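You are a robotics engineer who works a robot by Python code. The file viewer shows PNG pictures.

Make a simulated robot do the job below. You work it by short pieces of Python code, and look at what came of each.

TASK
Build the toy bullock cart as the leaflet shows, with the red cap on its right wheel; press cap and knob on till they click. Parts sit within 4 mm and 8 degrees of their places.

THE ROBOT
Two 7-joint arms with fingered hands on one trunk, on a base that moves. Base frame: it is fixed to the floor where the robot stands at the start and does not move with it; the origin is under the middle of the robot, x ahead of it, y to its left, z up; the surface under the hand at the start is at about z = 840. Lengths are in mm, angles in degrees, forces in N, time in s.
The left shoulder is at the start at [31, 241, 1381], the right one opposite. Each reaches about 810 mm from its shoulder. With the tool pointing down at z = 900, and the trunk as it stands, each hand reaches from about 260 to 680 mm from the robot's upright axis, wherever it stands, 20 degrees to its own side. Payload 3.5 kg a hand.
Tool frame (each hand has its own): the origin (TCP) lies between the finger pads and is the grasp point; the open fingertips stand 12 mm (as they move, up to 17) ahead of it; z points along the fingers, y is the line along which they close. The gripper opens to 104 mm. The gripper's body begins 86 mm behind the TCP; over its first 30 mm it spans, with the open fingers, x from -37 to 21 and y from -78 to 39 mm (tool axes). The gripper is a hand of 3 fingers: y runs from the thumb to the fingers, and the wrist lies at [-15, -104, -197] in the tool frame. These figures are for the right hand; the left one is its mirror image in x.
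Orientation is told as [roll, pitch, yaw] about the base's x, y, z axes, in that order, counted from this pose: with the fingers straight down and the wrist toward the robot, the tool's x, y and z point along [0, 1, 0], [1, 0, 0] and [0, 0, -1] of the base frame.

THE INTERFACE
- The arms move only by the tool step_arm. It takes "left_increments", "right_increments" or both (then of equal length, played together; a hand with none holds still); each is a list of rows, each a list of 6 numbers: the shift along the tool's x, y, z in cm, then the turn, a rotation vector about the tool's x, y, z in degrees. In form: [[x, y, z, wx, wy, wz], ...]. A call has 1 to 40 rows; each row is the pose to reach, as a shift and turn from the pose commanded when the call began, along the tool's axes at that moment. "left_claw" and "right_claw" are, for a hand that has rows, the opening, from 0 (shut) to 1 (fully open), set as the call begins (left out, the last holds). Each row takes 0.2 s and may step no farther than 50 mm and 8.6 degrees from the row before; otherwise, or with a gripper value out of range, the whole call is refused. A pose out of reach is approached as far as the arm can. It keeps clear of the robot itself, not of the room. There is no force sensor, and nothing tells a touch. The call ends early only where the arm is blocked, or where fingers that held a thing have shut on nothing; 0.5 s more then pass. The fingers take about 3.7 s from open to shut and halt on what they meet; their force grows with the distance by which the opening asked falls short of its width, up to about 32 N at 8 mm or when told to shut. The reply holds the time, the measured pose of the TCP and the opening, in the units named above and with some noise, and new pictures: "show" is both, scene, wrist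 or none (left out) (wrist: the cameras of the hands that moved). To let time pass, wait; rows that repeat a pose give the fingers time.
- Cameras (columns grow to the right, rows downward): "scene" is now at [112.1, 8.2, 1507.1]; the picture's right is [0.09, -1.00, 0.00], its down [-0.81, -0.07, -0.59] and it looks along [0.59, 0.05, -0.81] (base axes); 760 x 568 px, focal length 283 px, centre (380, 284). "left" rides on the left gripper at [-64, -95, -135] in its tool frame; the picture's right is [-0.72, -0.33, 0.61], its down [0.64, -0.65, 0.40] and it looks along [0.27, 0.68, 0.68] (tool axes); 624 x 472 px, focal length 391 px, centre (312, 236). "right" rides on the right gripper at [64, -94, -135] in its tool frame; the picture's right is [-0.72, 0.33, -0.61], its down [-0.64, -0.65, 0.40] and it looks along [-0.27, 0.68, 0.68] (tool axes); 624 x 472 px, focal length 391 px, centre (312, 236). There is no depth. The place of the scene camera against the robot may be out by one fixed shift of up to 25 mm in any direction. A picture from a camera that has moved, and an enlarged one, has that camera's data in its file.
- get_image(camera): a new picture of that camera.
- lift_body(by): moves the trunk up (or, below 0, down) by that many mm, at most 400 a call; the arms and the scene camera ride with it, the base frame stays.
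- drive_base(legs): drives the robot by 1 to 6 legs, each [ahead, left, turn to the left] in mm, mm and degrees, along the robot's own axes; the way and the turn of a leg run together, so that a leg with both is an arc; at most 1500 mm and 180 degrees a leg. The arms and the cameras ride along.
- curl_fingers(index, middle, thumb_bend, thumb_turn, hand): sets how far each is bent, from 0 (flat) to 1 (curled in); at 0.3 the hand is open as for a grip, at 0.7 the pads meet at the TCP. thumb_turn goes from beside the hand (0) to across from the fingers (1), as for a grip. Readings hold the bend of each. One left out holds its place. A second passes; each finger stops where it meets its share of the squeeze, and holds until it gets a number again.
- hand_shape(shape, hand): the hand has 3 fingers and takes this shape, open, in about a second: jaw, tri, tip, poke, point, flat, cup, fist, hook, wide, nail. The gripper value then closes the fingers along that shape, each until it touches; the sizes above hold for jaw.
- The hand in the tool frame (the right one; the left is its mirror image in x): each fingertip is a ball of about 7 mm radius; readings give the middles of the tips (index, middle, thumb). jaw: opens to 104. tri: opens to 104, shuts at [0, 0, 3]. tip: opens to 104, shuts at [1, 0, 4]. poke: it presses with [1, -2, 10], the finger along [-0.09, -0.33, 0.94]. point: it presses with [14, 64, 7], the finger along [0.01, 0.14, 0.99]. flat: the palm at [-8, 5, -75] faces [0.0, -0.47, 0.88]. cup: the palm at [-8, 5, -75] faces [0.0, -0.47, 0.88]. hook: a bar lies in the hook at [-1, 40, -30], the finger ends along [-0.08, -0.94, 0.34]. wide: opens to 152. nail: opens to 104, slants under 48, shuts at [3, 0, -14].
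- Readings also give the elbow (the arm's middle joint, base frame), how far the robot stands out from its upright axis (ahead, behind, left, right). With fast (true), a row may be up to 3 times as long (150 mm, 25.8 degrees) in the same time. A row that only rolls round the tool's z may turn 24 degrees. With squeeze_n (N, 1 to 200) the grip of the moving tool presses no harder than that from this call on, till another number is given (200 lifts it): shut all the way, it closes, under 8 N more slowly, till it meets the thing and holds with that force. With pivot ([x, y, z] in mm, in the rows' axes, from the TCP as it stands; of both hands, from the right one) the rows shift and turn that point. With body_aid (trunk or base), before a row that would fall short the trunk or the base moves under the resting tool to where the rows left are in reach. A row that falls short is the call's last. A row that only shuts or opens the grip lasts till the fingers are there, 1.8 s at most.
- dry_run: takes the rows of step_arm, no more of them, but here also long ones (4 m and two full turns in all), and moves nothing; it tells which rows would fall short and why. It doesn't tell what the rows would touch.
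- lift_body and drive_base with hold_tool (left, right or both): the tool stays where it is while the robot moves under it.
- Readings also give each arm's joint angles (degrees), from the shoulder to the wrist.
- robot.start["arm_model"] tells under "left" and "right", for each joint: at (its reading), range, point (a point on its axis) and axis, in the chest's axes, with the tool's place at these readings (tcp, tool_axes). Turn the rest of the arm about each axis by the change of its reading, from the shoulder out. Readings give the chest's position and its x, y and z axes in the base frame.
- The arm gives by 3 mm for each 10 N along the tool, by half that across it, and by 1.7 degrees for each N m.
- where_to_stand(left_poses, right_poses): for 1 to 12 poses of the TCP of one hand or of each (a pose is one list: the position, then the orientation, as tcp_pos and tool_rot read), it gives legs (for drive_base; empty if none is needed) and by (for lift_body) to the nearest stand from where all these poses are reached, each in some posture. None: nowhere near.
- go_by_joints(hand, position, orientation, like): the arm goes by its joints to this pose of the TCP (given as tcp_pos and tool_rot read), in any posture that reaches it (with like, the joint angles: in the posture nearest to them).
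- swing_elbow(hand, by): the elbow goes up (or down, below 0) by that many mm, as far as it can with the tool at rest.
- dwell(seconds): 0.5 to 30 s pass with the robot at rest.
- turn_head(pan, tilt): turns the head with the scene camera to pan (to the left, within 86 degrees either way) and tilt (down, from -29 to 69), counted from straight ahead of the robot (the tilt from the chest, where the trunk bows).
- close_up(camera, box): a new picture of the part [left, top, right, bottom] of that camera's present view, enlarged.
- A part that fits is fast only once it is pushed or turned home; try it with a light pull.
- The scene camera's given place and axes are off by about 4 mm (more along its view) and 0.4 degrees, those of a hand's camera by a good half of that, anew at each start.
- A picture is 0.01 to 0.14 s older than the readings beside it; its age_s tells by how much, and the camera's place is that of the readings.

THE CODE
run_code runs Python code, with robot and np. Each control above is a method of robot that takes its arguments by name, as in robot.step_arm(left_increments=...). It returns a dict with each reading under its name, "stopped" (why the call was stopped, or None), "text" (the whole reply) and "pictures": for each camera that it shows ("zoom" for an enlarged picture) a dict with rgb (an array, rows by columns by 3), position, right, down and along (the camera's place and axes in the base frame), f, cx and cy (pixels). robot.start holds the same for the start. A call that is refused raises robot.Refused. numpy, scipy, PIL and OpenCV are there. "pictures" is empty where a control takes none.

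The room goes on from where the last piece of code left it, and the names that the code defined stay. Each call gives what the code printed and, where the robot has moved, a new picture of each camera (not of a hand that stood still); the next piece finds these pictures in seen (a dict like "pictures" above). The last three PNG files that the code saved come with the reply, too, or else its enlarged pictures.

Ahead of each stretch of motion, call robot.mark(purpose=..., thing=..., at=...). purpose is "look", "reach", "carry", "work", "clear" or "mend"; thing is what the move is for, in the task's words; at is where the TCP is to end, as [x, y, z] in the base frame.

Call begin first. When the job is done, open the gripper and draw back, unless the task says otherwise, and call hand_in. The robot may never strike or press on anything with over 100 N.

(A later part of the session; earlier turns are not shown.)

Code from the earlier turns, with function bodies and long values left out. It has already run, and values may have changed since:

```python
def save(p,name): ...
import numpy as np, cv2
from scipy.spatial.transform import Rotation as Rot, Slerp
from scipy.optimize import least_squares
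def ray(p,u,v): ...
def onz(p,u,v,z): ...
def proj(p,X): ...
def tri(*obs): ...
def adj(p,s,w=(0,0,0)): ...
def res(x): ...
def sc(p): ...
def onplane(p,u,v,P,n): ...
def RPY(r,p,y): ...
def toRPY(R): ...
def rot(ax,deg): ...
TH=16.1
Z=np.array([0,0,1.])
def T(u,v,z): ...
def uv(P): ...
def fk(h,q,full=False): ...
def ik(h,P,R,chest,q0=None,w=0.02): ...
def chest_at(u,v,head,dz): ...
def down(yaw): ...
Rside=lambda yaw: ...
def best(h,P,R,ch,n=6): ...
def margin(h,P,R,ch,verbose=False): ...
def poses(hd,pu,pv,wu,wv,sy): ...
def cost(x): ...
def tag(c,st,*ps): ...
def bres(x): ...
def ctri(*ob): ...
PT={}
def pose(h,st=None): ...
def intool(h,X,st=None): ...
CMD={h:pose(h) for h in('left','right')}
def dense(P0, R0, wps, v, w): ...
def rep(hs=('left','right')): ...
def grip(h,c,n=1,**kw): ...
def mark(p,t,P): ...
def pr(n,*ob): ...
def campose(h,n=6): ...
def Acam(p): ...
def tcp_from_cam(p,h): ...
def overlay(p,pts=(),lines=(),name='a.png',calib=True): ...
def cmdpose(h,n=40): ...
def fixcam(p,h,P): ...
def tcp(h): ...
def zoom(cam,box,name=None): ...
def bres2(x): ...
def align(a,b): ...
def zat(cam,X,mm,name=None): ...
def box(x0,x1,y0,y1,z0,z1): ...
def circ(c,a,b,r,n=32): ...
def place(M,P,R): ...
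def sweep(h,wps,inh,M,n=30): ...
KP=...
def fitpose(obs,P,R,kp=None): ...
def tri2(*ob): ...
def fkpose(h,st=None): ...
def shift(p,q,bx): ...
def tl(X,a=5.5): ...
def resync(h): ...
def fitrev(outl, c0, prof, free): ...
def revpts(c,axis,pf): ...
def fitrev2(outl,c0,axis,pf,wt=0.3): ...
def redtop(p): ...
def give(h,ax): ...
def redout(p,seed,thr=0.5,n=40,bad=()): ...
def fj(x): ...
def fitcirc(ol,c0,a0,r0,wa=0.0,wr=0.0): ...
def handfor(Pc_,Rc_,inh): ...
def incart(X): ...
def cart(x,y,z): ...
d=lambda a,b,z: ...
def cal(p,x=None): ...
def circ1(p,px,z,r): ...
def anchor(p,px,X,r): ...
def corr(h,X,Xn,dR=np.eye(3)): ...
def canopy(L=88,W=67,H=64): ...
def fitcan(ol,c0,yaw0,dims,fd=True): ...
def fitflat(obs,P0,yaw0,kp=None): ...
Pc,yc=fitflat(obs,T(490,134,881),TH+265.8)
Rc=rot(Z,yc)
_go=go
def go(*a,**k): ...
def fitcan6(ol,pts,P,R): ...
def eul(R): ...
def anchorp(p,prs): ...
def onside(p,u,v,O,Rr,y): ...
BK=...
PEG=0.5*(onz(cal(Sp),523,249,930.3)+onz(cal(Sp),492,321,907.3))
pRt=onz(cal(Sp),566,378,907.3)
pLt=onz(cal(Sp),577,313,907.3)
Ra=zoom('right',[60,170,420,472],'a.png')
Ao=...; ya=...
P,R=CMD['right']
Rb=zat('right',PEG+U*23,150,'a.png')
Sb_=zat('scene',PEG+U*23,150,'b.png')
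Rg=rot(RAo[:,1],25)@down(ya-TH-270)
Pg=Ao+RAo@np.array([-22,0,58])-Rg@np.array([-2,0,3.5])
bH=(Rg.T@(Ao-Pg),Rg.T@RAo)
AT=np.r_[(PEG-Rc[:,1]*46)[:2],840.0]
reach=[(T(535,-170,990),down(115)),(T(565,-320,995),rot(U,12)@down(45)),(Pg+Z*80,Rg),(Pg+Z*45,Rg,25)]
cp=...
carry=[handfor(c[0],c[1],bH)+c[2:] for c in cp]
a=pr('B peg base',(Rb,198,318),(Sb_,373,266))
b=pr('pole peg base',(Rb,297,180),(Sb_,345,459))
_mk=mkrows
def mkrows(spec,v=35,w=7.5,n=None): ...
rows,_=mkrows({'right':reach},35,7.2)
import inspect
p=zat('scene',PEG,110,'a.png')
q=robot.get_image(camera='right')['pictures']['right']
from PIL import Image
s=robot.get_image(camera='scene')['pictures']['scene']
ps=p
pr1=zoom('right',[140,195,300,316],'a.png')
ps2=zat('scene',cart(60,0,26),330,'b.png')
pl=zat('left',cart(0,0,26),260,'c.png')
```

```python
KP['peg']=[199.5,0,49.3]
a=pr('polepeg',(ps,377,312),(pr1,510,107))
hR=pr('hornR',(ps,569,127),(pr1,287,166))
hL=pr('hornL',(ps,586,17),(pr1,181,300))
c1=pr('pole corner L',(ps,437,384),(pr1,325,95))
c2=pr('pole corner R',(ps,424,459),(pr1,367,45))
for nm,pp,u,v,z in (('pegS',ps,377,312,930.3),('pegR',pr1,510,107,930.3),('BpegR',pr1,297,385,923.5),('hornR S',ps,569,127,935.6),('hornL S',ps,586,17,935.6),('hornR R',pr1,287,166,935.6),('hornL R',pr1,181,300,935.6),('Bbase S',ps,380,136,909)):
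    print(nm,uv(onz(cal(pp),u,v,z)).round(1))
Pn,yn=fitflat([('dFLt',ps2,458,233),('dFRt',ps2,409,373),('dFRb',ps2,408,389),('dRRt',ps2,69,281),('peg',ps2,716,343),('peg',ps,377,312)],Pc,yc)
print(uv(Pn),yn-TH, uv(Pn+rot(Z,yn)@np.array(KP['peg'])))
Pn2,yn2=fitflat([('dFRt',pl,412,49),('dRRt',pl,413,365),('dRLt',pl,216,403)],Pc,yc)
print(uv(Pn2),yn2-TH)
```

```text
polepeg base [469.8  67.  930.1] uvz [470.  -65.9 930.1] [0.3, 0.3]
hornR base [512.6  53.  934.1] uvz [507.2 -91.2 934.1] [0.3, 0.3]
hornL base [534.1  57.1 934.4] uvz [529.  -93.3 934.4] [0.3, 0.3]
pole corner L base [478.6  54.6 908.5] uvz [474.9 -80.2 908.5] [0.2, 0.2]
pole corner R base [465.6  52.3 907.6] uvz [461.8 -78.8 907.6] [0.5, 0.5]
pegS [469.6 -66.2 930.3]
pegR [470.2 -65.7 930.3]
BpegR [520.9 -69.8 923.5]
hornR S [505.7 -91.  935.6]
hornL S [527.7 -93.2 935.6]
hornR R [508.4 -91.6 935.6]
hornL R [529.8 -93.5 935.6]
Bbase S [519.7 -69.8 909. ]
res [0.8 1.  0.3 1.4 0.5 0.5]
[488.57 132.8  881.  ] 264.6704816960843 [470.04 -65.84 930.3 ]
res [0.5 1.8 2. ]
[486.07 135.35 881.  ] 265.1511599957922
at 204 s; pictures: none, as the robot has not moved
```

```python
def show(P,R,*a): print(uv(P).round(1),toRPY(rot(Z,-TH)@R).round(1),'z',uv(R[:,2]).round(2),'y',uv(R[:,1]).round(2),a)
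print('reach');[show(*x) for x in reach]
print('grasp');show(Pg,Rg)
print('bH',bH[0].round(1),bH[1].round(2)); print('tcp in bullock',(-bH[1].T@bH[0]).round(1))
print('carry');[show(*x) for x in carry]
print('now');show(*CMD['right'])
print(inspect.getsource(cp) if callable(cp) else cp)
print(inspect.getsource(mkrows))
pa=zat('scene',Ao+[0,20,45],190,'a.png')
pb=zat('scene',T(515,-40,920),190,'b.png')
```

```text
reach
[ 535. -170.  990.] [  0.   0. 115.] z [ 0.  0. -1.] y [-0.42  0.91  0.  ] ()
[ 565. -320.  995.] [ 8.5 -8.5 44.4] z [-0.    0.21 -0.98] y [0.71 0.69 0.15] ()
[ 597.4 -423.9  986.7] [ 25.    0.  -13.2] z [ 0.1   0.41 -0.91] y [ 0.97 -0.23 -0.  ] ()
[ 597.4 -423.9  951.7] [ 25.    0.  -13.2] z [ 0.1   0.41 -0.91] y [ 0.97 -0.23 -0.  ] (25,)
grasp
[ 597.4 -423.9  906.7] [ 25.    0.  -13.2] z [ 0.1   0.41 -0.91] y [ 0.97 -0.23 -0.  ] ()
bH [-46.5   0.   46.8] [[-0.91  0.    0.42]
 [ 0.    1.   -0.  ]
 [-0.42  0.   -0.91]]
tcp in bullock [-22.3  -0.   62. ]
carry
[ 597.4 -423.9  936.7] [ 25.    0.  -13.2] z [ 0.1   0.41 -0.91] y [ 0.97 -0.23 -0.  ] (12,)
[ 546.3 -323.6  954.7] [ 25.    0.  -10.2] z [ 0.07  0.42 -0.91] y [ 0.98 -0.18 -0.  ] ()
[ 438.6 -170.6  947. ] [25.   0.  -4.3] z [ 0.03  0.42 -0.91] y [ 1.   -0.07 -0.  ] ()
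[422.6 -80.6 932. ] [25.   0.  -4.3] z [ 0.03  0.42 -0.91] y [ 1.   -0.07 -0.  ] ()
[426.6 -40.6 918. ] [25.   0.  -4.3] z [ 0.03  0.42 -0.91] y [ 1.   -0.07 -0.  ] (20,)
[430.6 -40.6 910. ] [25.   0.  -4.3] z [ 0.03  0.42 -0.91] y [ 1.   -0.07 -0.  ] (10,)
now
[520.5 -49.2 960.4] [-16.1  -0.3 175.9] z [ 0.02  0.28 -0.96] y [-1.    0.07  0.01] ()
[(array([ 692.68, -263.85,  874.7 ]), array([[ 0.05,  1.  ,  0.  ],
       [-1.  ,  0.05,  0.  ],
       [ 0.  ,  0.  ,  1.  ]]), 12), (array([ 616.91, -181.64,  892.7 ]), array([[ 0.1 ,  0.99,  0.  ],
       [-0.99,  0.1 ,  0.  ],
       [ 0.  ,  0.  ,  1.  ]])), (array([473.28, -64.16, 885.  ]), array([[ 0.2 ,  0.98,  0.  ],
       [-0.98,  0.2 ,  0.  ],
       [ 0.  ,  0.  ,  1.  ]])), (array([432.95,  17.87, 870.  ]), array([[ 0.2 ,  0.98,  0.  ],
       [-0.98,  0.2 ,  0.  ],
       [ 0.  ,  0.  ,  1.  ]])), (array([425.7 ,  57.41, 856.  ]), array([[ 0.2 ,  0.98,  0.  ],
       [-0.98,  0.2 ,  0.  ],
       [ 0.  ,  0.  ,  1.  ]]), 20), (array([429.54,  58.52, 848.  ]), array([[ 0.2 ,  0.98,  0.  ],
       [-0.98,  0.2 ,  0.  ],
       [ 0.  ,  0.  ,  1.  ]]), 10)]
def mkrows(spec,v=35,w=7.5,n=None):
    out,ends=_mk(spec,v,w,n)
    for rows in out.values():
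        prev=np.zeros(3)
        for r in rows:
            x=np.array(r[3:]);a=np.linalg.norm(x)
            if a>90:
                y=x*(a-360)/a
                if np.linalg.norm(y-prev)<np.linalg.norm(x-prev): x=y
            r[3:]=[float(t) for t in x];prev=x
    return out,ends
at 204 s; pictures: a.png, b.png
```

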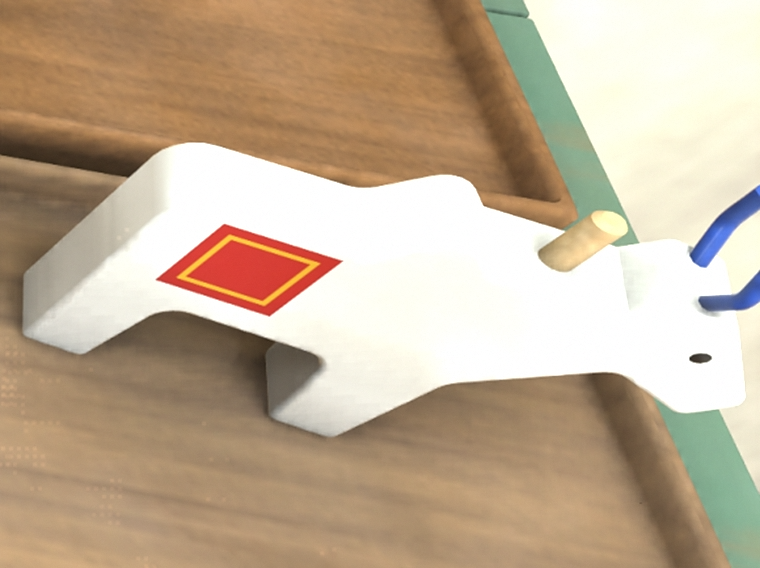

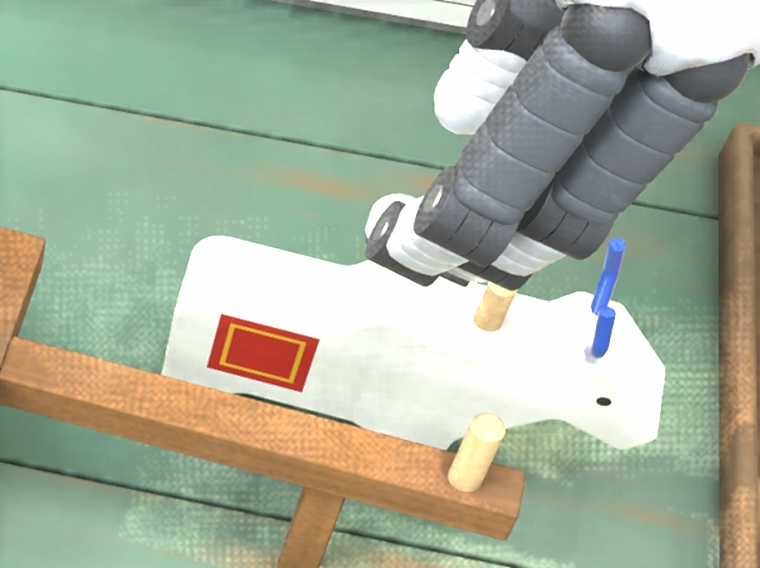

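```python
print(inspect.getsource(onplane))
Pc,yc=Pn,yn;Rc=rot(Z,yc);PEG=T(470.0,-65.9,930.3)
BP=T(520.3,-69.8,923.5)
P,R=tcp('right')
for nm,u,v in(('DIP',378,232),('PIP',433,200),('tip',392,220)):
    for x in(-20,-11):
        X=onplane(cal(pb),u,v,P+R@[x,0,0],R[:,0]);print(nm,x,(R.T@(X-P)).round(1))
Ra=rot(Z,ya)
for u,v in((190,143),(360,188),(440,176),(470,181),(483,207),(545,224)):
    X=onplane(cal(pa),u,v,Ao+Ra@[0,12.1,0],Ra[:,1]);print('prof',(Ra.T@(X-Ao)).round(1))
pf=zoom('right',[250,150,450,301],'a.png')
pf2=zat('scene',P+R@[0,30,-15],90,'b.png')
```

```text
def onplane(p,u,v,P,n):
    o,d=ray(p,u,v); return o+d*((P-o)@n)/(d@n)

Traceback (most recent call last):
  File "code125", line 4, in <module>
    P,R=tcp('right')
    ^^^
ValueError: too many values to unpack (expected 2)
at 204 s; pictures: none, as the robot has not moved
```

```python
P,R=tcp('right'),CMD['right'][1]
for nm,u,v in(('DIP',378,232),('PIP',433,200),('tip',392,220)):
    for x in(-20,-11):
        X=onplane(cal(pb),u,v,P+R@[x,0,0],R[:,0]);print(nm,x,(R.T@(X-P)).round(1))
Ra=rot(Z,ya)
for u,v in((190,143),(360,188),(440,176),(470,181),(483,207),(545,224)):
    X=onplane(cal(pa),u,v,Ao+Ra@[0,12.1,0],Ra[:,1]);print('prof',(Ra.T@(X-Ao)).round(1))
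pf=zoom('right',[250,150,450,301],'a.png')
pf2=zat('scene',P+R@[0,30,-15],90,'b.png')
pf3=zat('left',P+R@[0,10,-15],160,'c.png')
```

```text
DIP -20 [-20.   38.4  -9.4]
DIP -11 [-11.   16.1  13.8]
PIP -20 [-20.   49.3 -36.1]
PIP -11 [-11.   27.7 -14.7]
tip -20 [-20.   39.8 -16.1]
tip -11 [-11.   17.7   6.7]
prof [-72.   12.1  59.9]
prof [-35.8  12.1  62.2]
prof [-25.9  12.1  72.6]
prof [-20.4  12.1  73.8]
prof [-13.3  12.1  67.6]
prof [-0.7 12.1 68.2]
at 204 s; pictures: a.png, b.png, c.png
```

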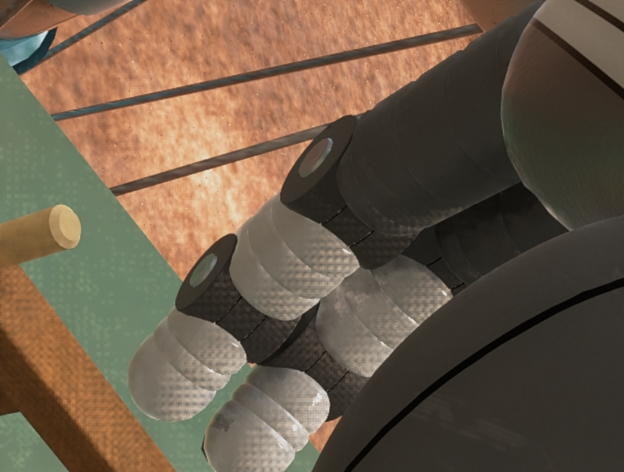

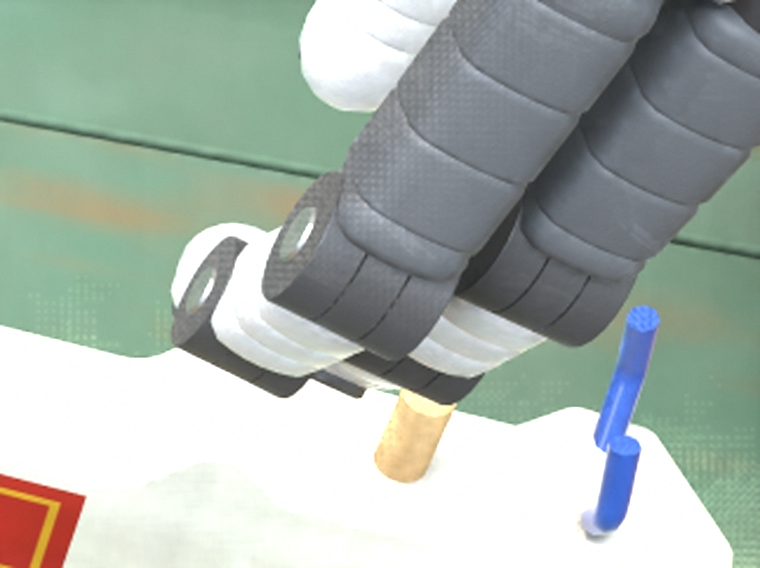

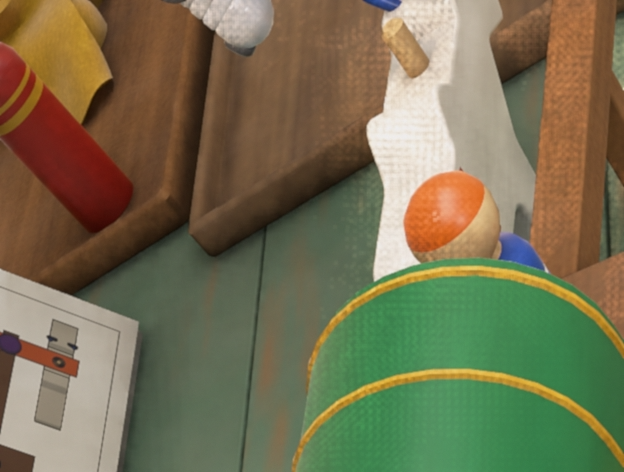

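```python
for nm,(u1,v1),(u2,v2) in (('DIP',(201,290),(204,271)),('PIP',(297,233),(316,158))):
    def f(x):
        h,y,z=x
        return np.r_[proj(cal(pf2),P+R@[-11-h,y,z])-[u1,v1],proj(cal(pf),P+R@[6.6+h,y,z])-[u2,v2]]
    s=least_squares(f,[8,35,-10]);print(nm,s.x.round(1),s.fun.round(1))
print('scene cam',uv(cal(pb)['position']).round())
dY=(BP-PEG)*[1,1,0];dY/=np.linalg.norm(dY);yT=np.degrees(np.arctan2(dY[1],dY[0]))-90;RT=rot(Z,yT)
AT=(BP-92*dY)*[1,1,0]+[0,0,840];print(uv(AT),yT-TH)
def planA(tilt,gx,gz):
    Rg=rot(Z,ya+90)@RPY(tilt,0,0);Pg=Ao+Ra@[gx,0,gz]
    bH=(Rg.T@(Ao-Pg),Rg.T@Ra)
    return Pg,Rg,bH
for tilt in(0,10,18):
    Pg_,Rg_,bH_=planA(tilt,-18.5,67.5)
    show(Pg_,Rg_)
    for t in([6.6,0,3.5],[-11,0,4],[0,0,2.5]): print((bH_[1].T@(np.array(t)-bH_[0])).round(1))
    Pp,Rp=handfor(AT,RT,bH_);show(Pp,Rp)
    go(right=reach[:2]+[(Pg_+[0,0,60],Rg_),(Pg_,Rg_),(Pg_+[0,0,40],Rg_),(Pp+T(10,-130,40),Rp),(Pp,Rp)],v=400,w=40,dry=True)
```

```text
DIP [ 6.5 33.8 -6. ] [ 4.   0.8 -4.8 -2.4]
PIP [  6.8  42.9 -29.8] [-2.6 -0.4  3.2  1.5]
scene cam [ 162.   26. 1340.]
[428.58 -62.69 840.  ] -94.43354620172764
[ 596.6 -427.6  912.2] [  0.    0.  -13.2] z [ 0.  0. -1.] y [ 0.97 -0.23  0.  ] ()
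[-25.1  -0.   64. ]
[-7.5 -0.  63.5]
[-18.5  -0.   65. ]
[430.  -44.2 907.5] [ 0.   0.  -4.4] z [ 0.  0. -1.] y [ 1.   -0.08  0.  ] ()
8 rows: every row is in reach
right fingertips at the last pose, as now bent (base frame): [[445.0, 88.0, 904.0], [449.0, 71.0, 904.0], [403.0, 73.0, 905.0]]
[ 596.6 -427.6  912.2] [ 10.    0.  -13.2] z [ 0.04  0.17 -0.98] y [ 0.97 -0.23  0.  ] ()
[-25.6  -0.   65.2]
[-8.4 -0.  61.7]
[-18.9  -0.   65. ]
[430.  -44.2 907.5] [10.   0.  -4.4] z [ 0.01  0.17 -0.98] y [ 1.   -0.08  0.  ] ()
8 rows: every row is in reach
right fingertips at the last pose, as now bent (base frame): [[445.0, 88.0, 905.0], [449.0, 72.0, 902.0], [402.0, 73.0, 905.0]]
[ 596.6 -427.6  912.2] [ 18.    0.  -13.2] z [ 0.07  0.3  -0.95] y [ 0.97 -0.23  0.  ] ()
[-25.9  -0.   66.2]
[-9.3 -0.  60.3]
[-19.3  -0.   65.1]
[430.  -44.2 907.5] [18.   0.  -4.4] z [ 0.02  0.31 -0.95] y [ 1.   -0.08  0.  ] ()
8 rows: every row is in reach
right fingertips at the last pose, as now bent (base frame): [[445.0, 89.0, 906.0], [449.0, 73.0, 901.0], [402.0, 74.0, 905.0]]
at 204 s; pictures: scene
```

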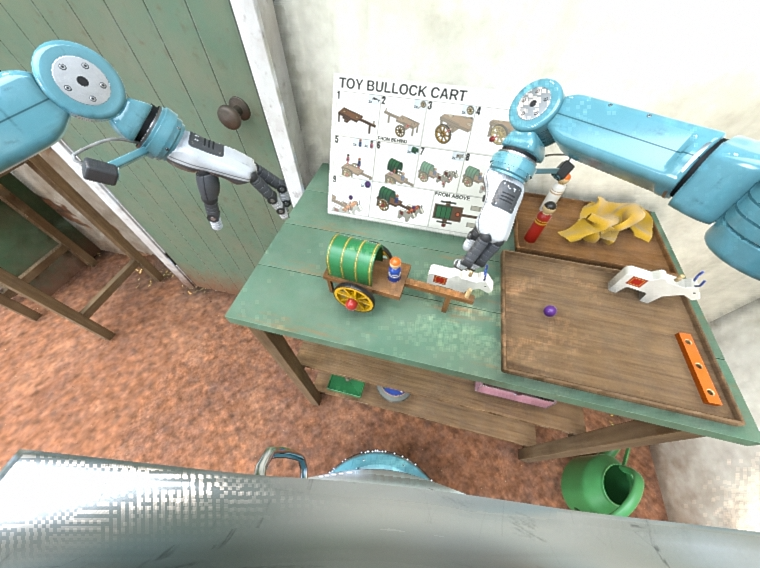

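```python
Pg,Rg,bH=planA(0,-25.5,63.5)
reach=[(T(535,-170,990),down(115)),(T(565,-320,990),down(44)),(Pg+[0,0,68],Rg),(Pg+[0,0,36],Rg,22)]
r=go(right=reach,w=7.2,dry=True)
if 'every row is in reach' in r['text']:
    mark('reach','second bullock',Pg)
    go(right=reach,w=7.2,rc=0.42)
    p1=zat('right',Ao+Ra@[-25,0,55],170,'a.png')
    p2=zat('scene',Ao+Ra@[-20,0,65],190,'b.png')
```

```text
29 rows: every row is in reach
right fingertips at the last pose, as now bent (base frame): [[713.0, -231.0, 941.0], [714.0, -248.0, 941.0], [668.0, -239.0, 942.0]]
t 209.7 stopped None
right uvz [ 596.7 -419.5  945.2] rpy_t [  0.    0.  -13.3] err [-1.5  1.3  1. ] [ 0.   0.  -0.1] gap 42.7 
   tips [[5.8, 28.7, 3.3], [-11.3, 29.0, 3.6], [-0.5, -30.3, 2.7]] q [89.3, 79.1, -98.7, 97.8, 55.6, -49.4, 55.3] elbow [ 240. -504. 1213.]
["right joints allow a turn about the tool's z of: [130.0, -100.0]"]
at 210 s; pictures: scene, right, a.png, b.png
```

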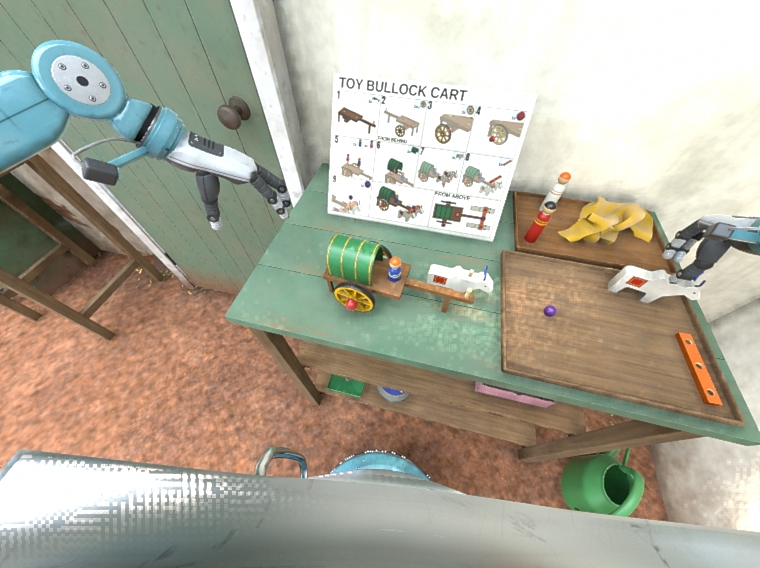

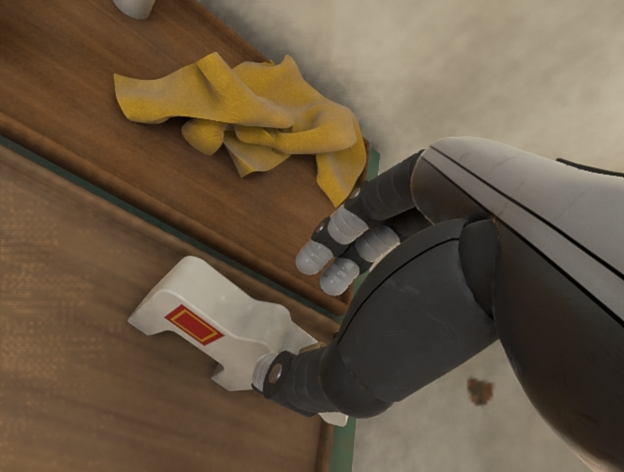

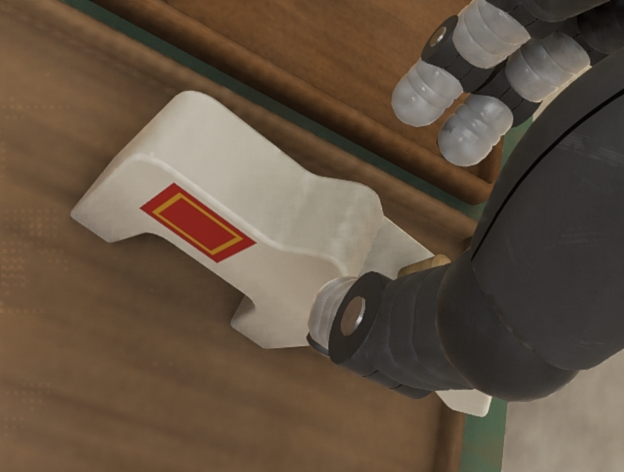

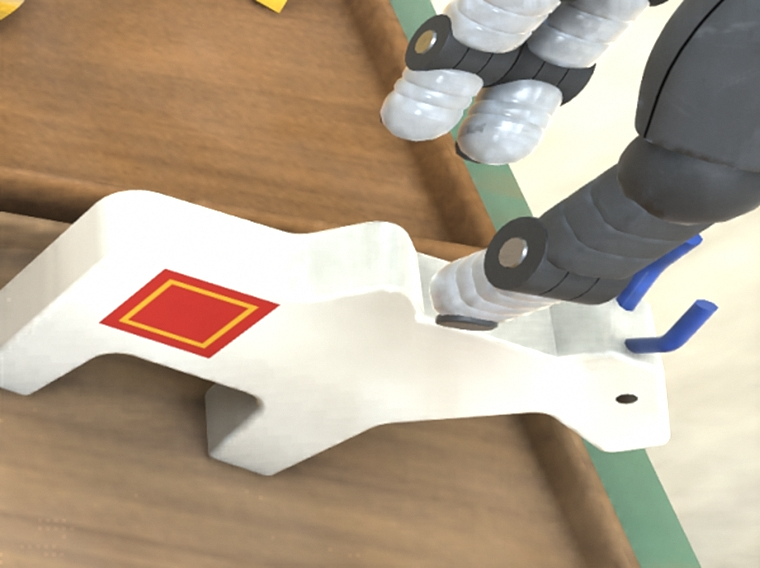

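```python
o1=[('pRT',p1,176,182),('pFT',p1,257,242),('pFB',p1,217,263),('pRB',p1,140,208)]
o2=[('pRT',p2,164,269),('pFT',p2,279,305),('pFB',p2,209,358),('pRB',p2,100,323),('eyeR',p2,626,399),('hornR',p2,708,304)]
for o in(o1,o2):
    a,y=fitflat(o,Ao,ya,BK);print(uv(a).round(1),round(y-TH,1),(Ra.T@(a-Ao)).round(1), 'patch', (Ra.T@(a+rot(Z,y)@[-45,0,0]-Ao)).round(1))
for x,y in zip(o1,o2):
    X=ctri(x[1:],y[1:]);print(x[0],(Ra.T@(X[0]-Ao)).round(1),X[1])
for pp,u,v in((p2,300,303),(p2,360,293),(p2,400,291),(p2,416,322),(p2,105,258),(p1,275,245),(p1,335,260),(p1,148,156)):
    X=onplane(cal(pp),u,v,Ao+Ra@[0,-12.1,0],Ra[:,1]);print('near',(Ra.T@(X-Ao)).round(1))
for pp,u,v in((p2,300,234),(p2,385,222),(p1,312,172),(p1,365,184),(p1,384,215),(p1,195,91)):
    X=onplane(cal(pp),u,v,Ao+Ra@[0,12.1,0],Ra[:,1]);print('far',(Ra.T@(X-Ao)).round(1))
pq=zat('scene',T(490,-60,920),110,'a.png')
pL=zoom('scene',[425,195,500,251],'b.png')
```

```text
res [0.3 0.4 0.5 0.4]
[ 592.9 -446.4  844.7] 256.8 [0.7 0.8 0. ] patch [-44.3   0.8   0. ]
res [0.3 0.4 0.4 0.3 0.3 0.3]
[ 592.8 -445.6  844.7] 257.2 [-0.   0.4  0. ] patch [-45.    0.1   0. ]
pRT [-63.4 -10.2  57.4] [0.1, 0.1]
pFT [-37.9 -10.6  58. ] [0.0, 0.0]
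pFB [-38.  -11.   34.8] [0.1, 0.1]
pRB [-63.6 -11.   34.8] [0.0, 0.0]
near [-36.1 -12.1  61.9]
near [-29.  -12.1  70.4]
near [-23.5 -12.1  74.6]
near [-14.7 -12.1  67.1]
near [-76.5 -12.1  56.8]
near [-35.8 -12.1  65.5]
near [-24.7 -12.1  77.6]
near [-73.  -12.1  63.5]
far [-35.4  12.1  62.6]
far [-24.5  12.1  73.8]
far [-36.   12.1  63.4]
far [-25.2  12.1  74.6]
far [-13.7  12.1  68.7]
far [-73.3  12.1  59.2]
at 210 s; pictures: a.png, b.png
```

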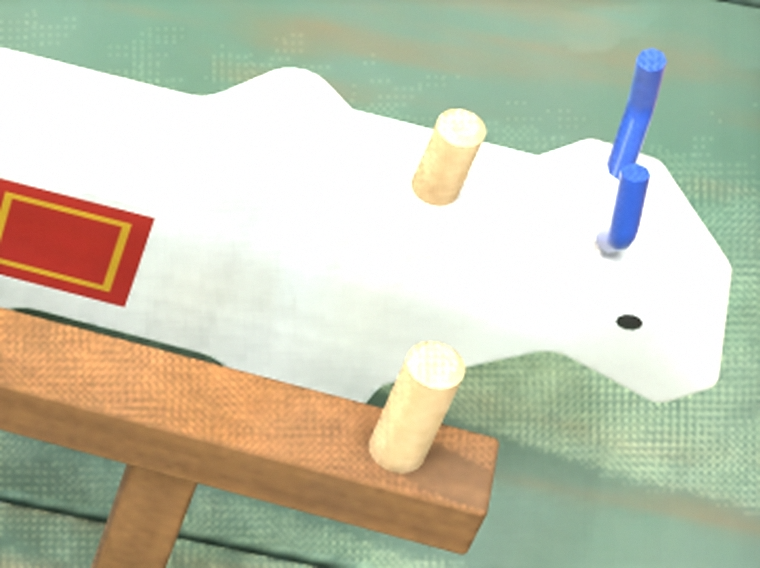

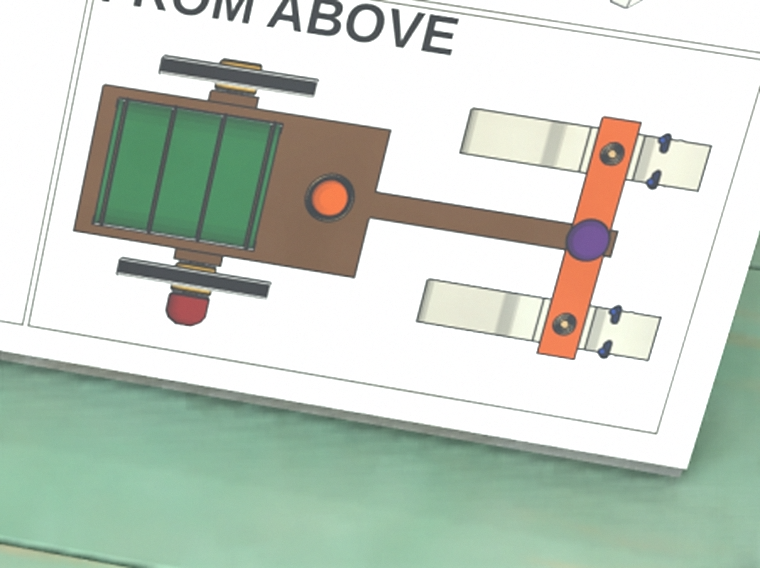

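```python
print('B',uv(onz(cal(pq),460,128,923.5)).round(1),'pole',uv(onz(cal(pq),435,364,930.3)).round(1))
Ao=Ao+Ra@[0.3,0.5,0]
Pg,Rg,bH=planA(0,-25.2,62.3)
go(right=[(Pg,Rg,12)])
grip('right',0.0,squeeze_n=14)
p1=zat('right',Ao+Ra@[-25,0,55],170,'a.png')
p2=zat('scene',Ao+Ra@[-20,0,65],190,'b.png')
```

```text
B [518.8 -69.2 923.5] pole [469.8 -66.1 930.3]
t 211.1 stopped None
right uvz [ 598.7 -421.1  906.9] rpy_t [  0.   -0.1 -13.1] err [ 0.2  0.3 -0.1] [-0.  -0.1  0.1] gap 42.7 
   tips [[5.8, 28.7, 3.3], [-11.3, 29.0, 3.6], [-0.5, -30.3, 2.7]] q [84.5, 76.6, -99.9, 94.4, 51.8, -44.2, 59.1] elbow [ 247. -504. 1206.]
["right joints allow a turn about the tool's z of: [130.0, -20.0]"]
t 212.8 stopped None
right uvz [ 598.6 -421.5  907.3] rpy_t [ -0.1   0.  -13.2] err [ 0.1 -0.1  0.3] [-0.1  0.   0. ] gap 18.6 
   tips [[5.9, 15.7, 4.2], [-10.7, 15.2, 4.5], [0.9, -18.1, 2.8]] q [84.5, 76.7, -99.9, 94.5, 51.8, -44.2, 59.1] elbow [ 250. -500. 1203.]
["right joints allow a turn about the tool's z of: [130.0, -20.0]"]
at 213 s; pictures: scene, right, a.png, b.png
```

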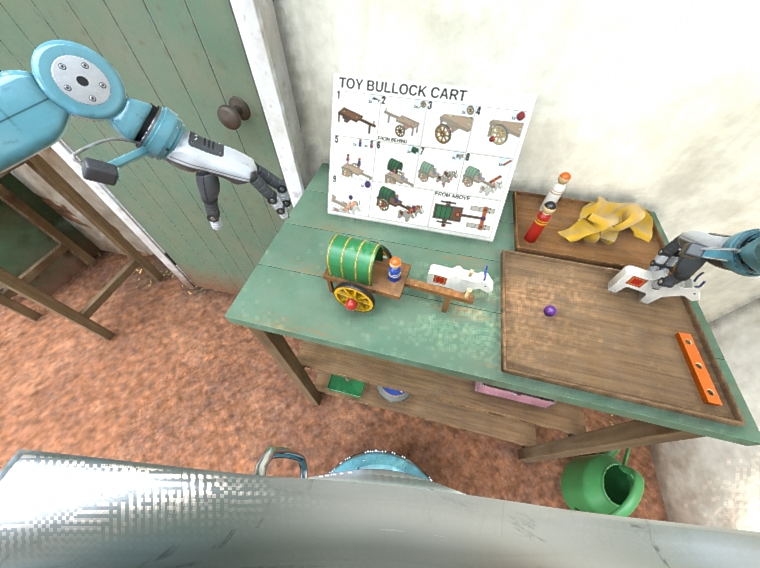

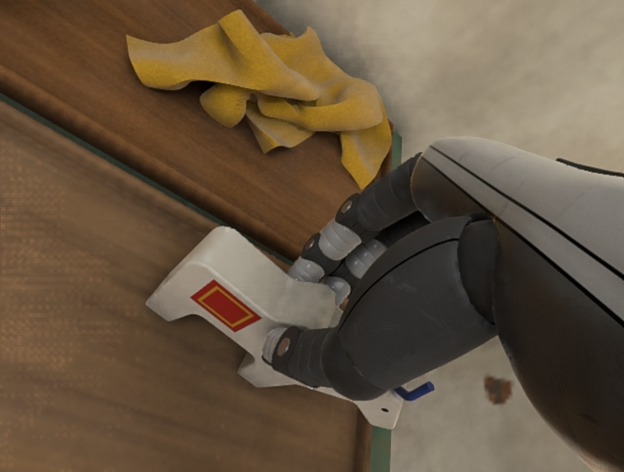

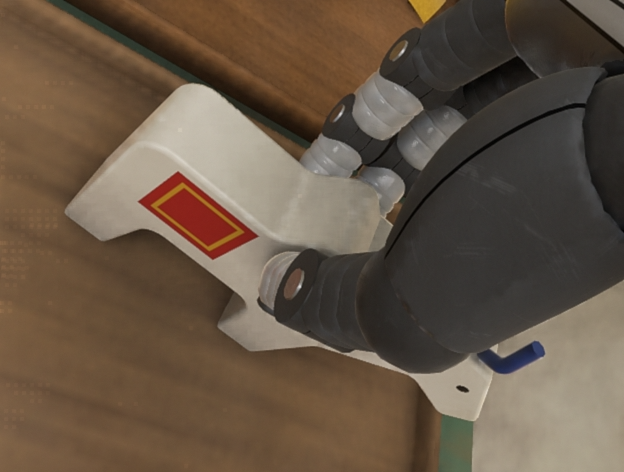

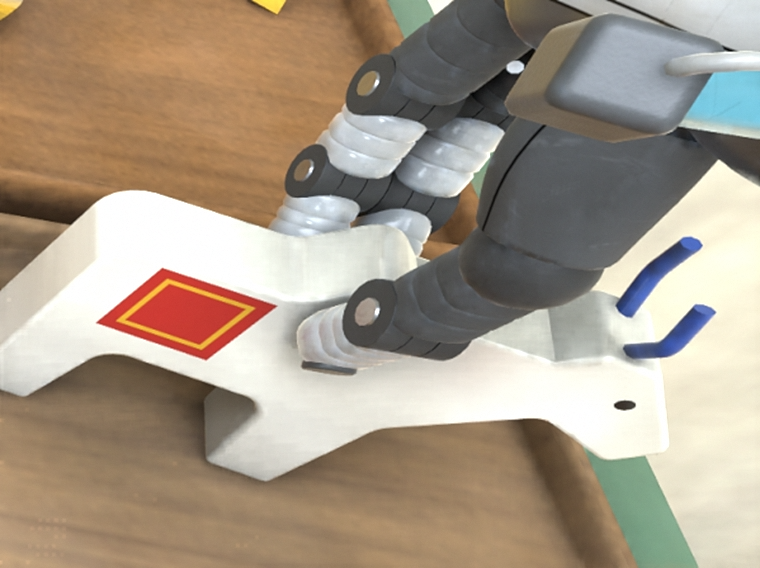

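```python
BP=pr('B peg',(pq,460,128),(pr1,297,385))
PEG=pr('pole peg',(pq,435,364),(pr1,510,107))
BK['peg']=[0,0,BP[2]-840];BK['hornL'][2]=BK['hornR'][2]=94.3
dY=(BP-PEG)*[1,1,0];print(np.linalg.norm(dY));dY/=np.linalg.norm(dY);yT=np.degrees(np.arctan2(dY[1],dY[0]))-90;RT=rot(Z,yT)
AT=(BP-92*dY)*[1,1,0]+[0,0,840];print(uv(AT),yT-TH)
o1=[('pRT',p1,178,171),('pFT',p1,258,236),('pFB',p1,215,260),('pRB',p1,139,200),('eyeR',p1,462,389),('hornR',p1,538,349)]
o2=[('pRT',p2,161,268),('pFT',p2,277,307),('pFB',p2,206,360),('pRB',p2,97,323),('eyeR',p2,624,405),('hornR',p2,705,310),('hornL',p2,691,242)]
for o in(o1,o2):
    a,y=fitflat(o,Ao,ya,BK);print(uv(a).round(1),round(y-TH,1),(Ra.T@(a-Ao)).round(1))
pg1=p1;og1=o1
a,y=fitflat(o1+o2,Ao,ya,BK)
bH=(Rg.T@(a-Pg),Rg.T@rot(Z,y))
Pp,Rp=handfor(AT,RT,bH);show(Pp,Rp)
yp=toRPY(rot(Z,-TH)@Rp)[2]
carry=[(Pg+[0,0,30],Rg,12),(T(555,-330,958),down(-10)),(T(460,-205,948),down(yp)),(T(428,-120,941),down(yp)),(Pp+T(-9,-25,26),Rp,28),(Pp+T(-9,0,14),Rp,18),(Pp+T(-8,0.6,6),Rp,9)]
r=go(right=carry,dry=True)
if 'every row is in reach' in r['text']:
    mark('carry','second bullock',Pp)
    go(right=carry)
    P,R=CMD['right'];Ah=P+R@bH[0]
    p1=zat('right',Ah+RT@[-25,0,55],170,'a.png')
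    p3=zat('right',BP+RT@[-45,-20,-20],140,'c.png')
    p2=zat('scene',Ah+RT@[-20,40,65],190,'b.png')
```

```text
B peg base [518.9  77.6 922.3] uvz [520.1 -69.3 922.3] [0.2, 0.2]
pole peg base [469.9  67.1 930.2] uvz [470.1 -65.9 930.2] [0.3, 0.3]
50.106219629240115
[428.27 -63.01 840.  ] -93.9201740070969
res [0.3 0.6 0.9 0.7 0.3 0.8]
[ 591.4 -445.7  844.7] 255.9 [ 0.  -1.4  0. ]
res [0.5 0.3 0.6 0.5 0.4 0.8 0.8]
[ 592.1 -445.6  844.7] 256.3 [-0.2 -0.7  0. ]
res [0.2 0.5 1.1 0.6 0.7 0.8 0.6 0.4 0.5 0.6 0.1 1.  1. ]
[430.8 -38.  902.3] [ 0.   0.  -3.3] z [ 0.  0. -1.] y [ 1.   -0.06  0.  ] ()
19 rows: every row is in reach
right fingertips at the last pose, as now bent (base frame): [[430.0, 91.0, 905.0], [433.0, 75.0, 905.0], [399.0, 79.0, 906.0]]
t 217.0 stopped None
right uvz [422.9 -37.  910.4] rpy_t [ 0.   0.2 -3.3] err [0.2 0.4 2.1] [ 0.   0.2 -0. ] gap 18.6 
   tips [[4.6, 14.7, 3.3], [-10.7, 15.2, 4.5], [1.0, -19.0, 3.1]] q [78.7, 28.6, -100.8, 129.7, 32.3, -100.7, 112.7] elbow [ 394. -314. 1143.]
["right joints allow a turn about the tool's z of: [60.0, -80.0]"]
at 217 s; pictures: scene, right, a.png, c.png, b.png
```

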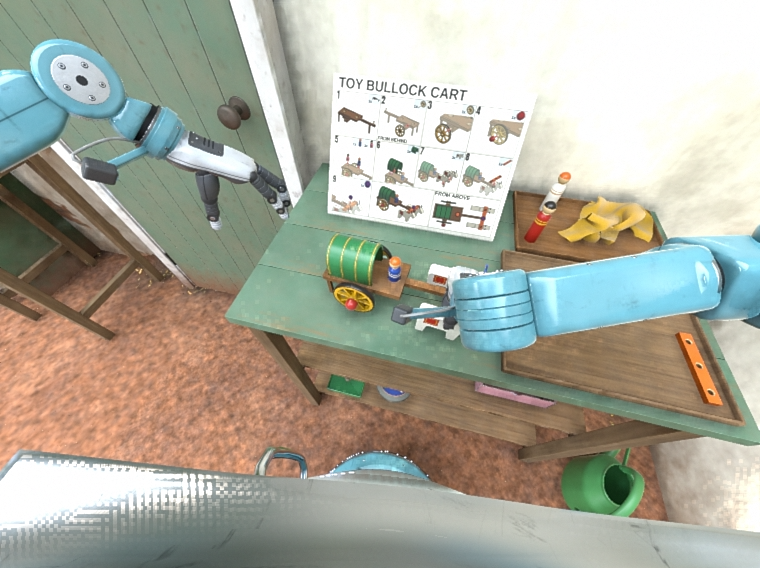

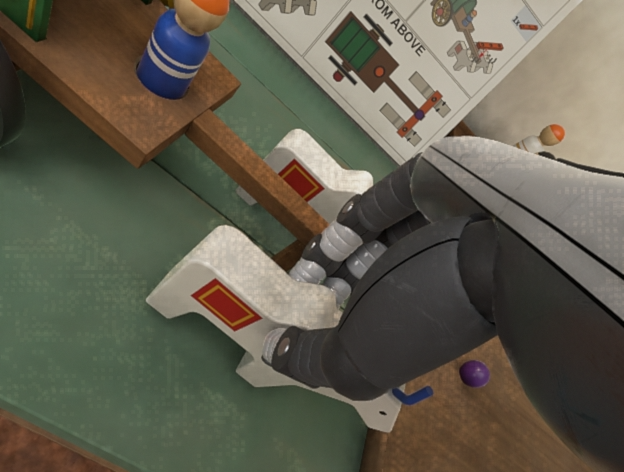

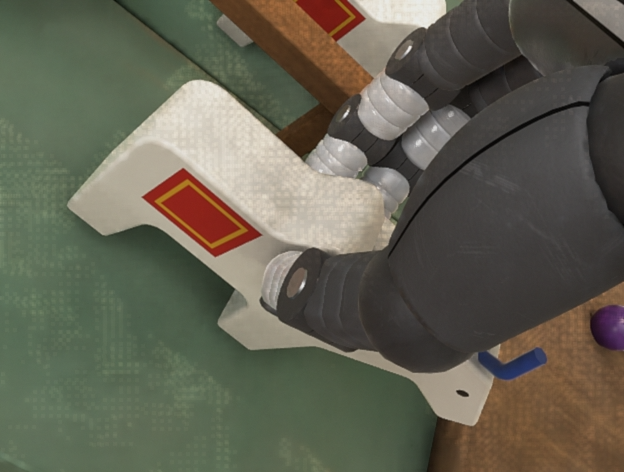

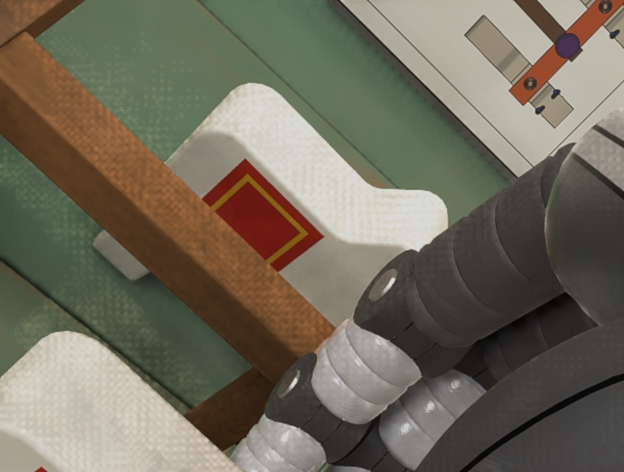

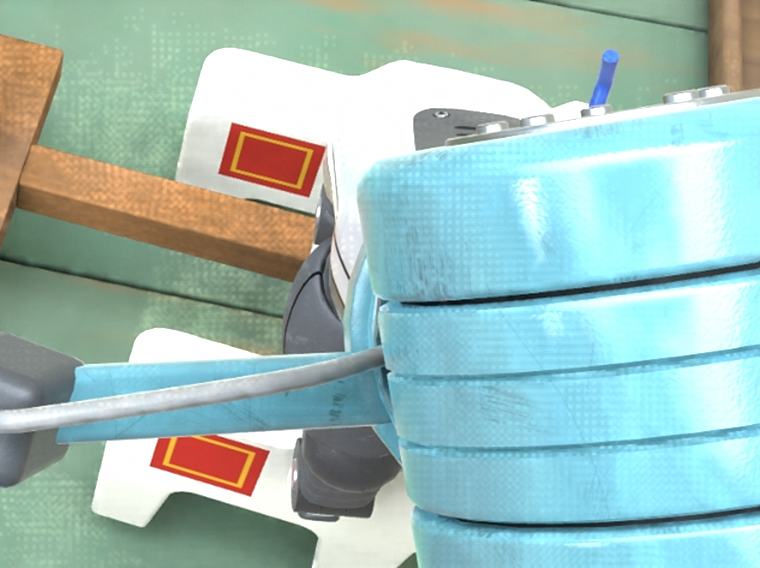

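```python
pl=zat('left',T(465,-50,900),200,'a.png')
Bo=BP*[1,1,0]+[0,0,840];yb=264.5+TH;Rb=rot(Z,yb)
oB=[('pRT',p2,231,122),('pFT',p2,325,146),('pFB',p2,309,198),('pRB',p2,218,173)]
for k,pp,u,v in oB:
    X=onplane(cal(pp),u,v,Bo+Rb@[0,-12.1,0],Rb[:,1]);print(k,(Rb.T@(X-Bo)).round(1))
for k,a_,b_ in(('pRT',(p2,231,122),(p3,245,158)),('pFT',(p2,325,146),(p3,324,238))):
    X,e=ctri(a_,b_);print(k,(Rb.T@(X-Bo)).round(1),e,uv(X).round(1))
o1=[('pRT',p1,182,168),('pFT',p1,262,234),('pFB',p1,218,258),('pRB',p1,142,197),('eyeR',p1,462,393),('hornR',p1,541,356)]
o2=[('pFT',p2,270,450),('pFB',p2,250,496),('pRB',p2,150,466)]
for x,y in zip(o1[1:],o2):
    X,e=ctri(x[1:],y[1:]);print('A',x[0],(RT.T@(X-AT)).round(1),e,uv(X).round(1))
An,Rn=fitpose(o1+o2,Ah,RT,BK);print((RT.T@(An-AT)).round(1),np.degrees(Rot.from_matrix(RT.T@Rn).as_rotvec()).round(1),'peg',(RT.T@(An+Rn@BK['peg']-AT)).round(1))
print(uv(tcp('right')),uv(fkpose('right')[0]),uv(CMD['right'][0]))
```

```text
pRT [-64.8 -12.1  57.9]
pFT [-39.  -12.1  58.1]
pFB [-38.6 -12.1  33.9]
pRB [-64.6 -12.1  34.2]
pRT [-64.8 -10.5  56. ] [0.0, 0.0] [515.8  -3.8 896. ]
pFT [-38.7 -10.2  55.6] [0.2, 0.2] [513.6 -29.8 895.6]
A pFT [-37.6 -18.1  63.3] [0.1, 0.1] [412.8 -24.2 903.3]
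A pFB [-38.7 -21.1  44.4] [0.0, 0.0] [409.8 -23.  884.4]
A pRB [-64.1 -17.9  39.7] [0.1, 0.1] [414.8   2.1 879.7]
res [0.5 0.6 0.8 0.8 0.6 0.5 0.6 0.6 0.3]
[  0.4 -10.1   7.4] [-0.6  0.2 -1.7] peg [ 0.6 -9.3 89.7]
[422.66 -37.24 908.93] [422.56 -37.03 909.57] [422.75 -37.44 908.3 ]
at 217 s; pictures: a.png
```

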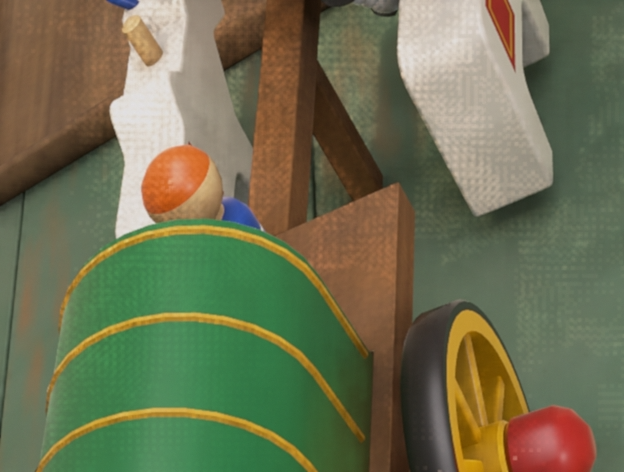

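```python
for k,pp,u,v in oB+[('eyeR',pq,629,322)]:
    X=onplane(cal(pp),u,v,Bo+Rb@[0,-11.2,0],Rb[:,1]);BK[k]=Rb.T@(X-Bo);print(k,BK[k].round(1))
BK['hornR']=Rb.T@(hR-Bo);BK['hornL']=Rb.T@(hL-Bo);print(BK['hornR'],BK['hornL'])
def rel(An,Rn,A0=AT,R0=RT): print((R0.T@(An-A0)).round(1),np.degrees(Rot.from_matrix(R0.T@Rn).as_rotvec()).round(1),'peg',(R0.T@(An+Rn@BK['peg']-A0)).round(1),'hump',(R0.T@(An+Rn@[-25,0,60]-A0)).round(1))
rel(*fitpose(og1,Ao,Ra,BK),Ao,Ra)
rel(*fitpose(o1,Ah,RT,BK))
anchorp(p3,[(Bo+Rb@BK['pRT'],245,158),(Bo+Rb@BK['pFT'],324,238)])
p1['bias']=p3['bias']
An,Rn=fitpose(o1+o2[1:],Ah,RT,BK);rel(An,Rn)
print('tips mid',(RT.T@(tcp('right')+R@[0,-2,3.5]-AT)).round(1))
anchorp(pl,[(BP,131,23),(cart(*KP['dFRt']),399,183)])
for u,v in((477,215),(552,182)):
    print((RT.T@(onz(cal(pl),u,v,847)-AT)).round(1))
for k,u,v in (('pRB',515,70),('pRT',488,14)):
    X,e=ctri((pl,u,v),[x for x in o1 if x[0]==k][0][1:]);print(k,(RT.T@(X-AT)).round(1),e,(RT.T@(An+Rn@BK[k]-AT)).round(1))
```

```text
pRT [-64.8 -11.2  56.8]
pFT [-38.9 -11.2  57. ]
pFB [-38.6 -11.2  32.7]
pRB [-64.6 -11.2  33. ]
eyeR [ 32.5 -11.2  61.7]
[ 23.03 -10.74  94.09] [23.   11.19 94.37]
res [0.1 0.3 0.4 0.3 0.2 0.2]
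[ 0.9 -1.6  0.6] [-0.1 -0.4 -1.5] peg [ 0.4 -1.4 82.9] hump [-24.4  -0.8  60.5]
res [0.2 0.1 0.6 0.2 0.4 0.2]
[ 0.4 -9.4  7.6] [-0.1  0.6 -1.6] peg [ 1.3 -9.2 89.8] hump [-23.9  -8.6  67.8]
right bias [ 0.7 -0.2 -0. ] [0.2, 0.2]
res [0.1 0.2 0.7 0.1 0.3 0.2 0.3 0.3]
[ 0.2 -9.1  7.6] [-0.4  0.8 -1.5] peg [ 1.4 -8.6 89.9] hump [-23.9  -8.1  68. ]
tips mid [-25.3  -9.4  65.4]
left bias [ 1.5 -2.1 -0.6] [0.5, 0.5]
[-69.2   4.5   7. ]
[-69.  -18.2   7. ]
pRB [-64.9 -20.4  46. ] [0.2, 0.2] [-64.2 -18.4  41.6]
pRT [-64.4 -19.3  66.2] [0.3, 0.3] [-64.  -18.3  65.4]
at 217 s; pictures: none, as the robot has not moved
```

```python
P1,R1=corr('right',An,AT+[0,0,2.8],rot(Z,1.2))
P2,R2=corr('right',An,AT+[0,0,0.2],rot(Z,1.2))
mark('carry','second bullock',P2)
go(right=[(P1,R1,4),(P2,R2,1.5)])
P,R=CMD['right'];Ah=P+R@bH[0]
p1=zat('right',Ah+RT@[-25,0,55],170,'a.png')
p3=zat('right',BP+RT@[-45,-20,-20],140,'c.png')
p2=zat('scene',AT+RT@[-20,40,65],190,'b.png')
```

```text
t 218.2 stopped None
right uvz [431.4 -37.2 901.9] rpy_t [ 0.1 -0.2 -2. ] err [0.1 0.6 1. ] [ 0.1 -0.2  0.1] gap 18.6 
   tips [[4.6, 14.7, 3.3], [-10.7, 15.2, 4.5], [1.0, -19.0, 3.1]] q [78.4, 29.4, -101.7, 128.1, 30.5, -97.8, 110.9] elbow [ 394. -320. 1142.]
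["right joints allow a turn about the tool's z of: [70.0, -80.0]"]
at 218 s; pictures: scene, right, a.png, c.png, b.png
```

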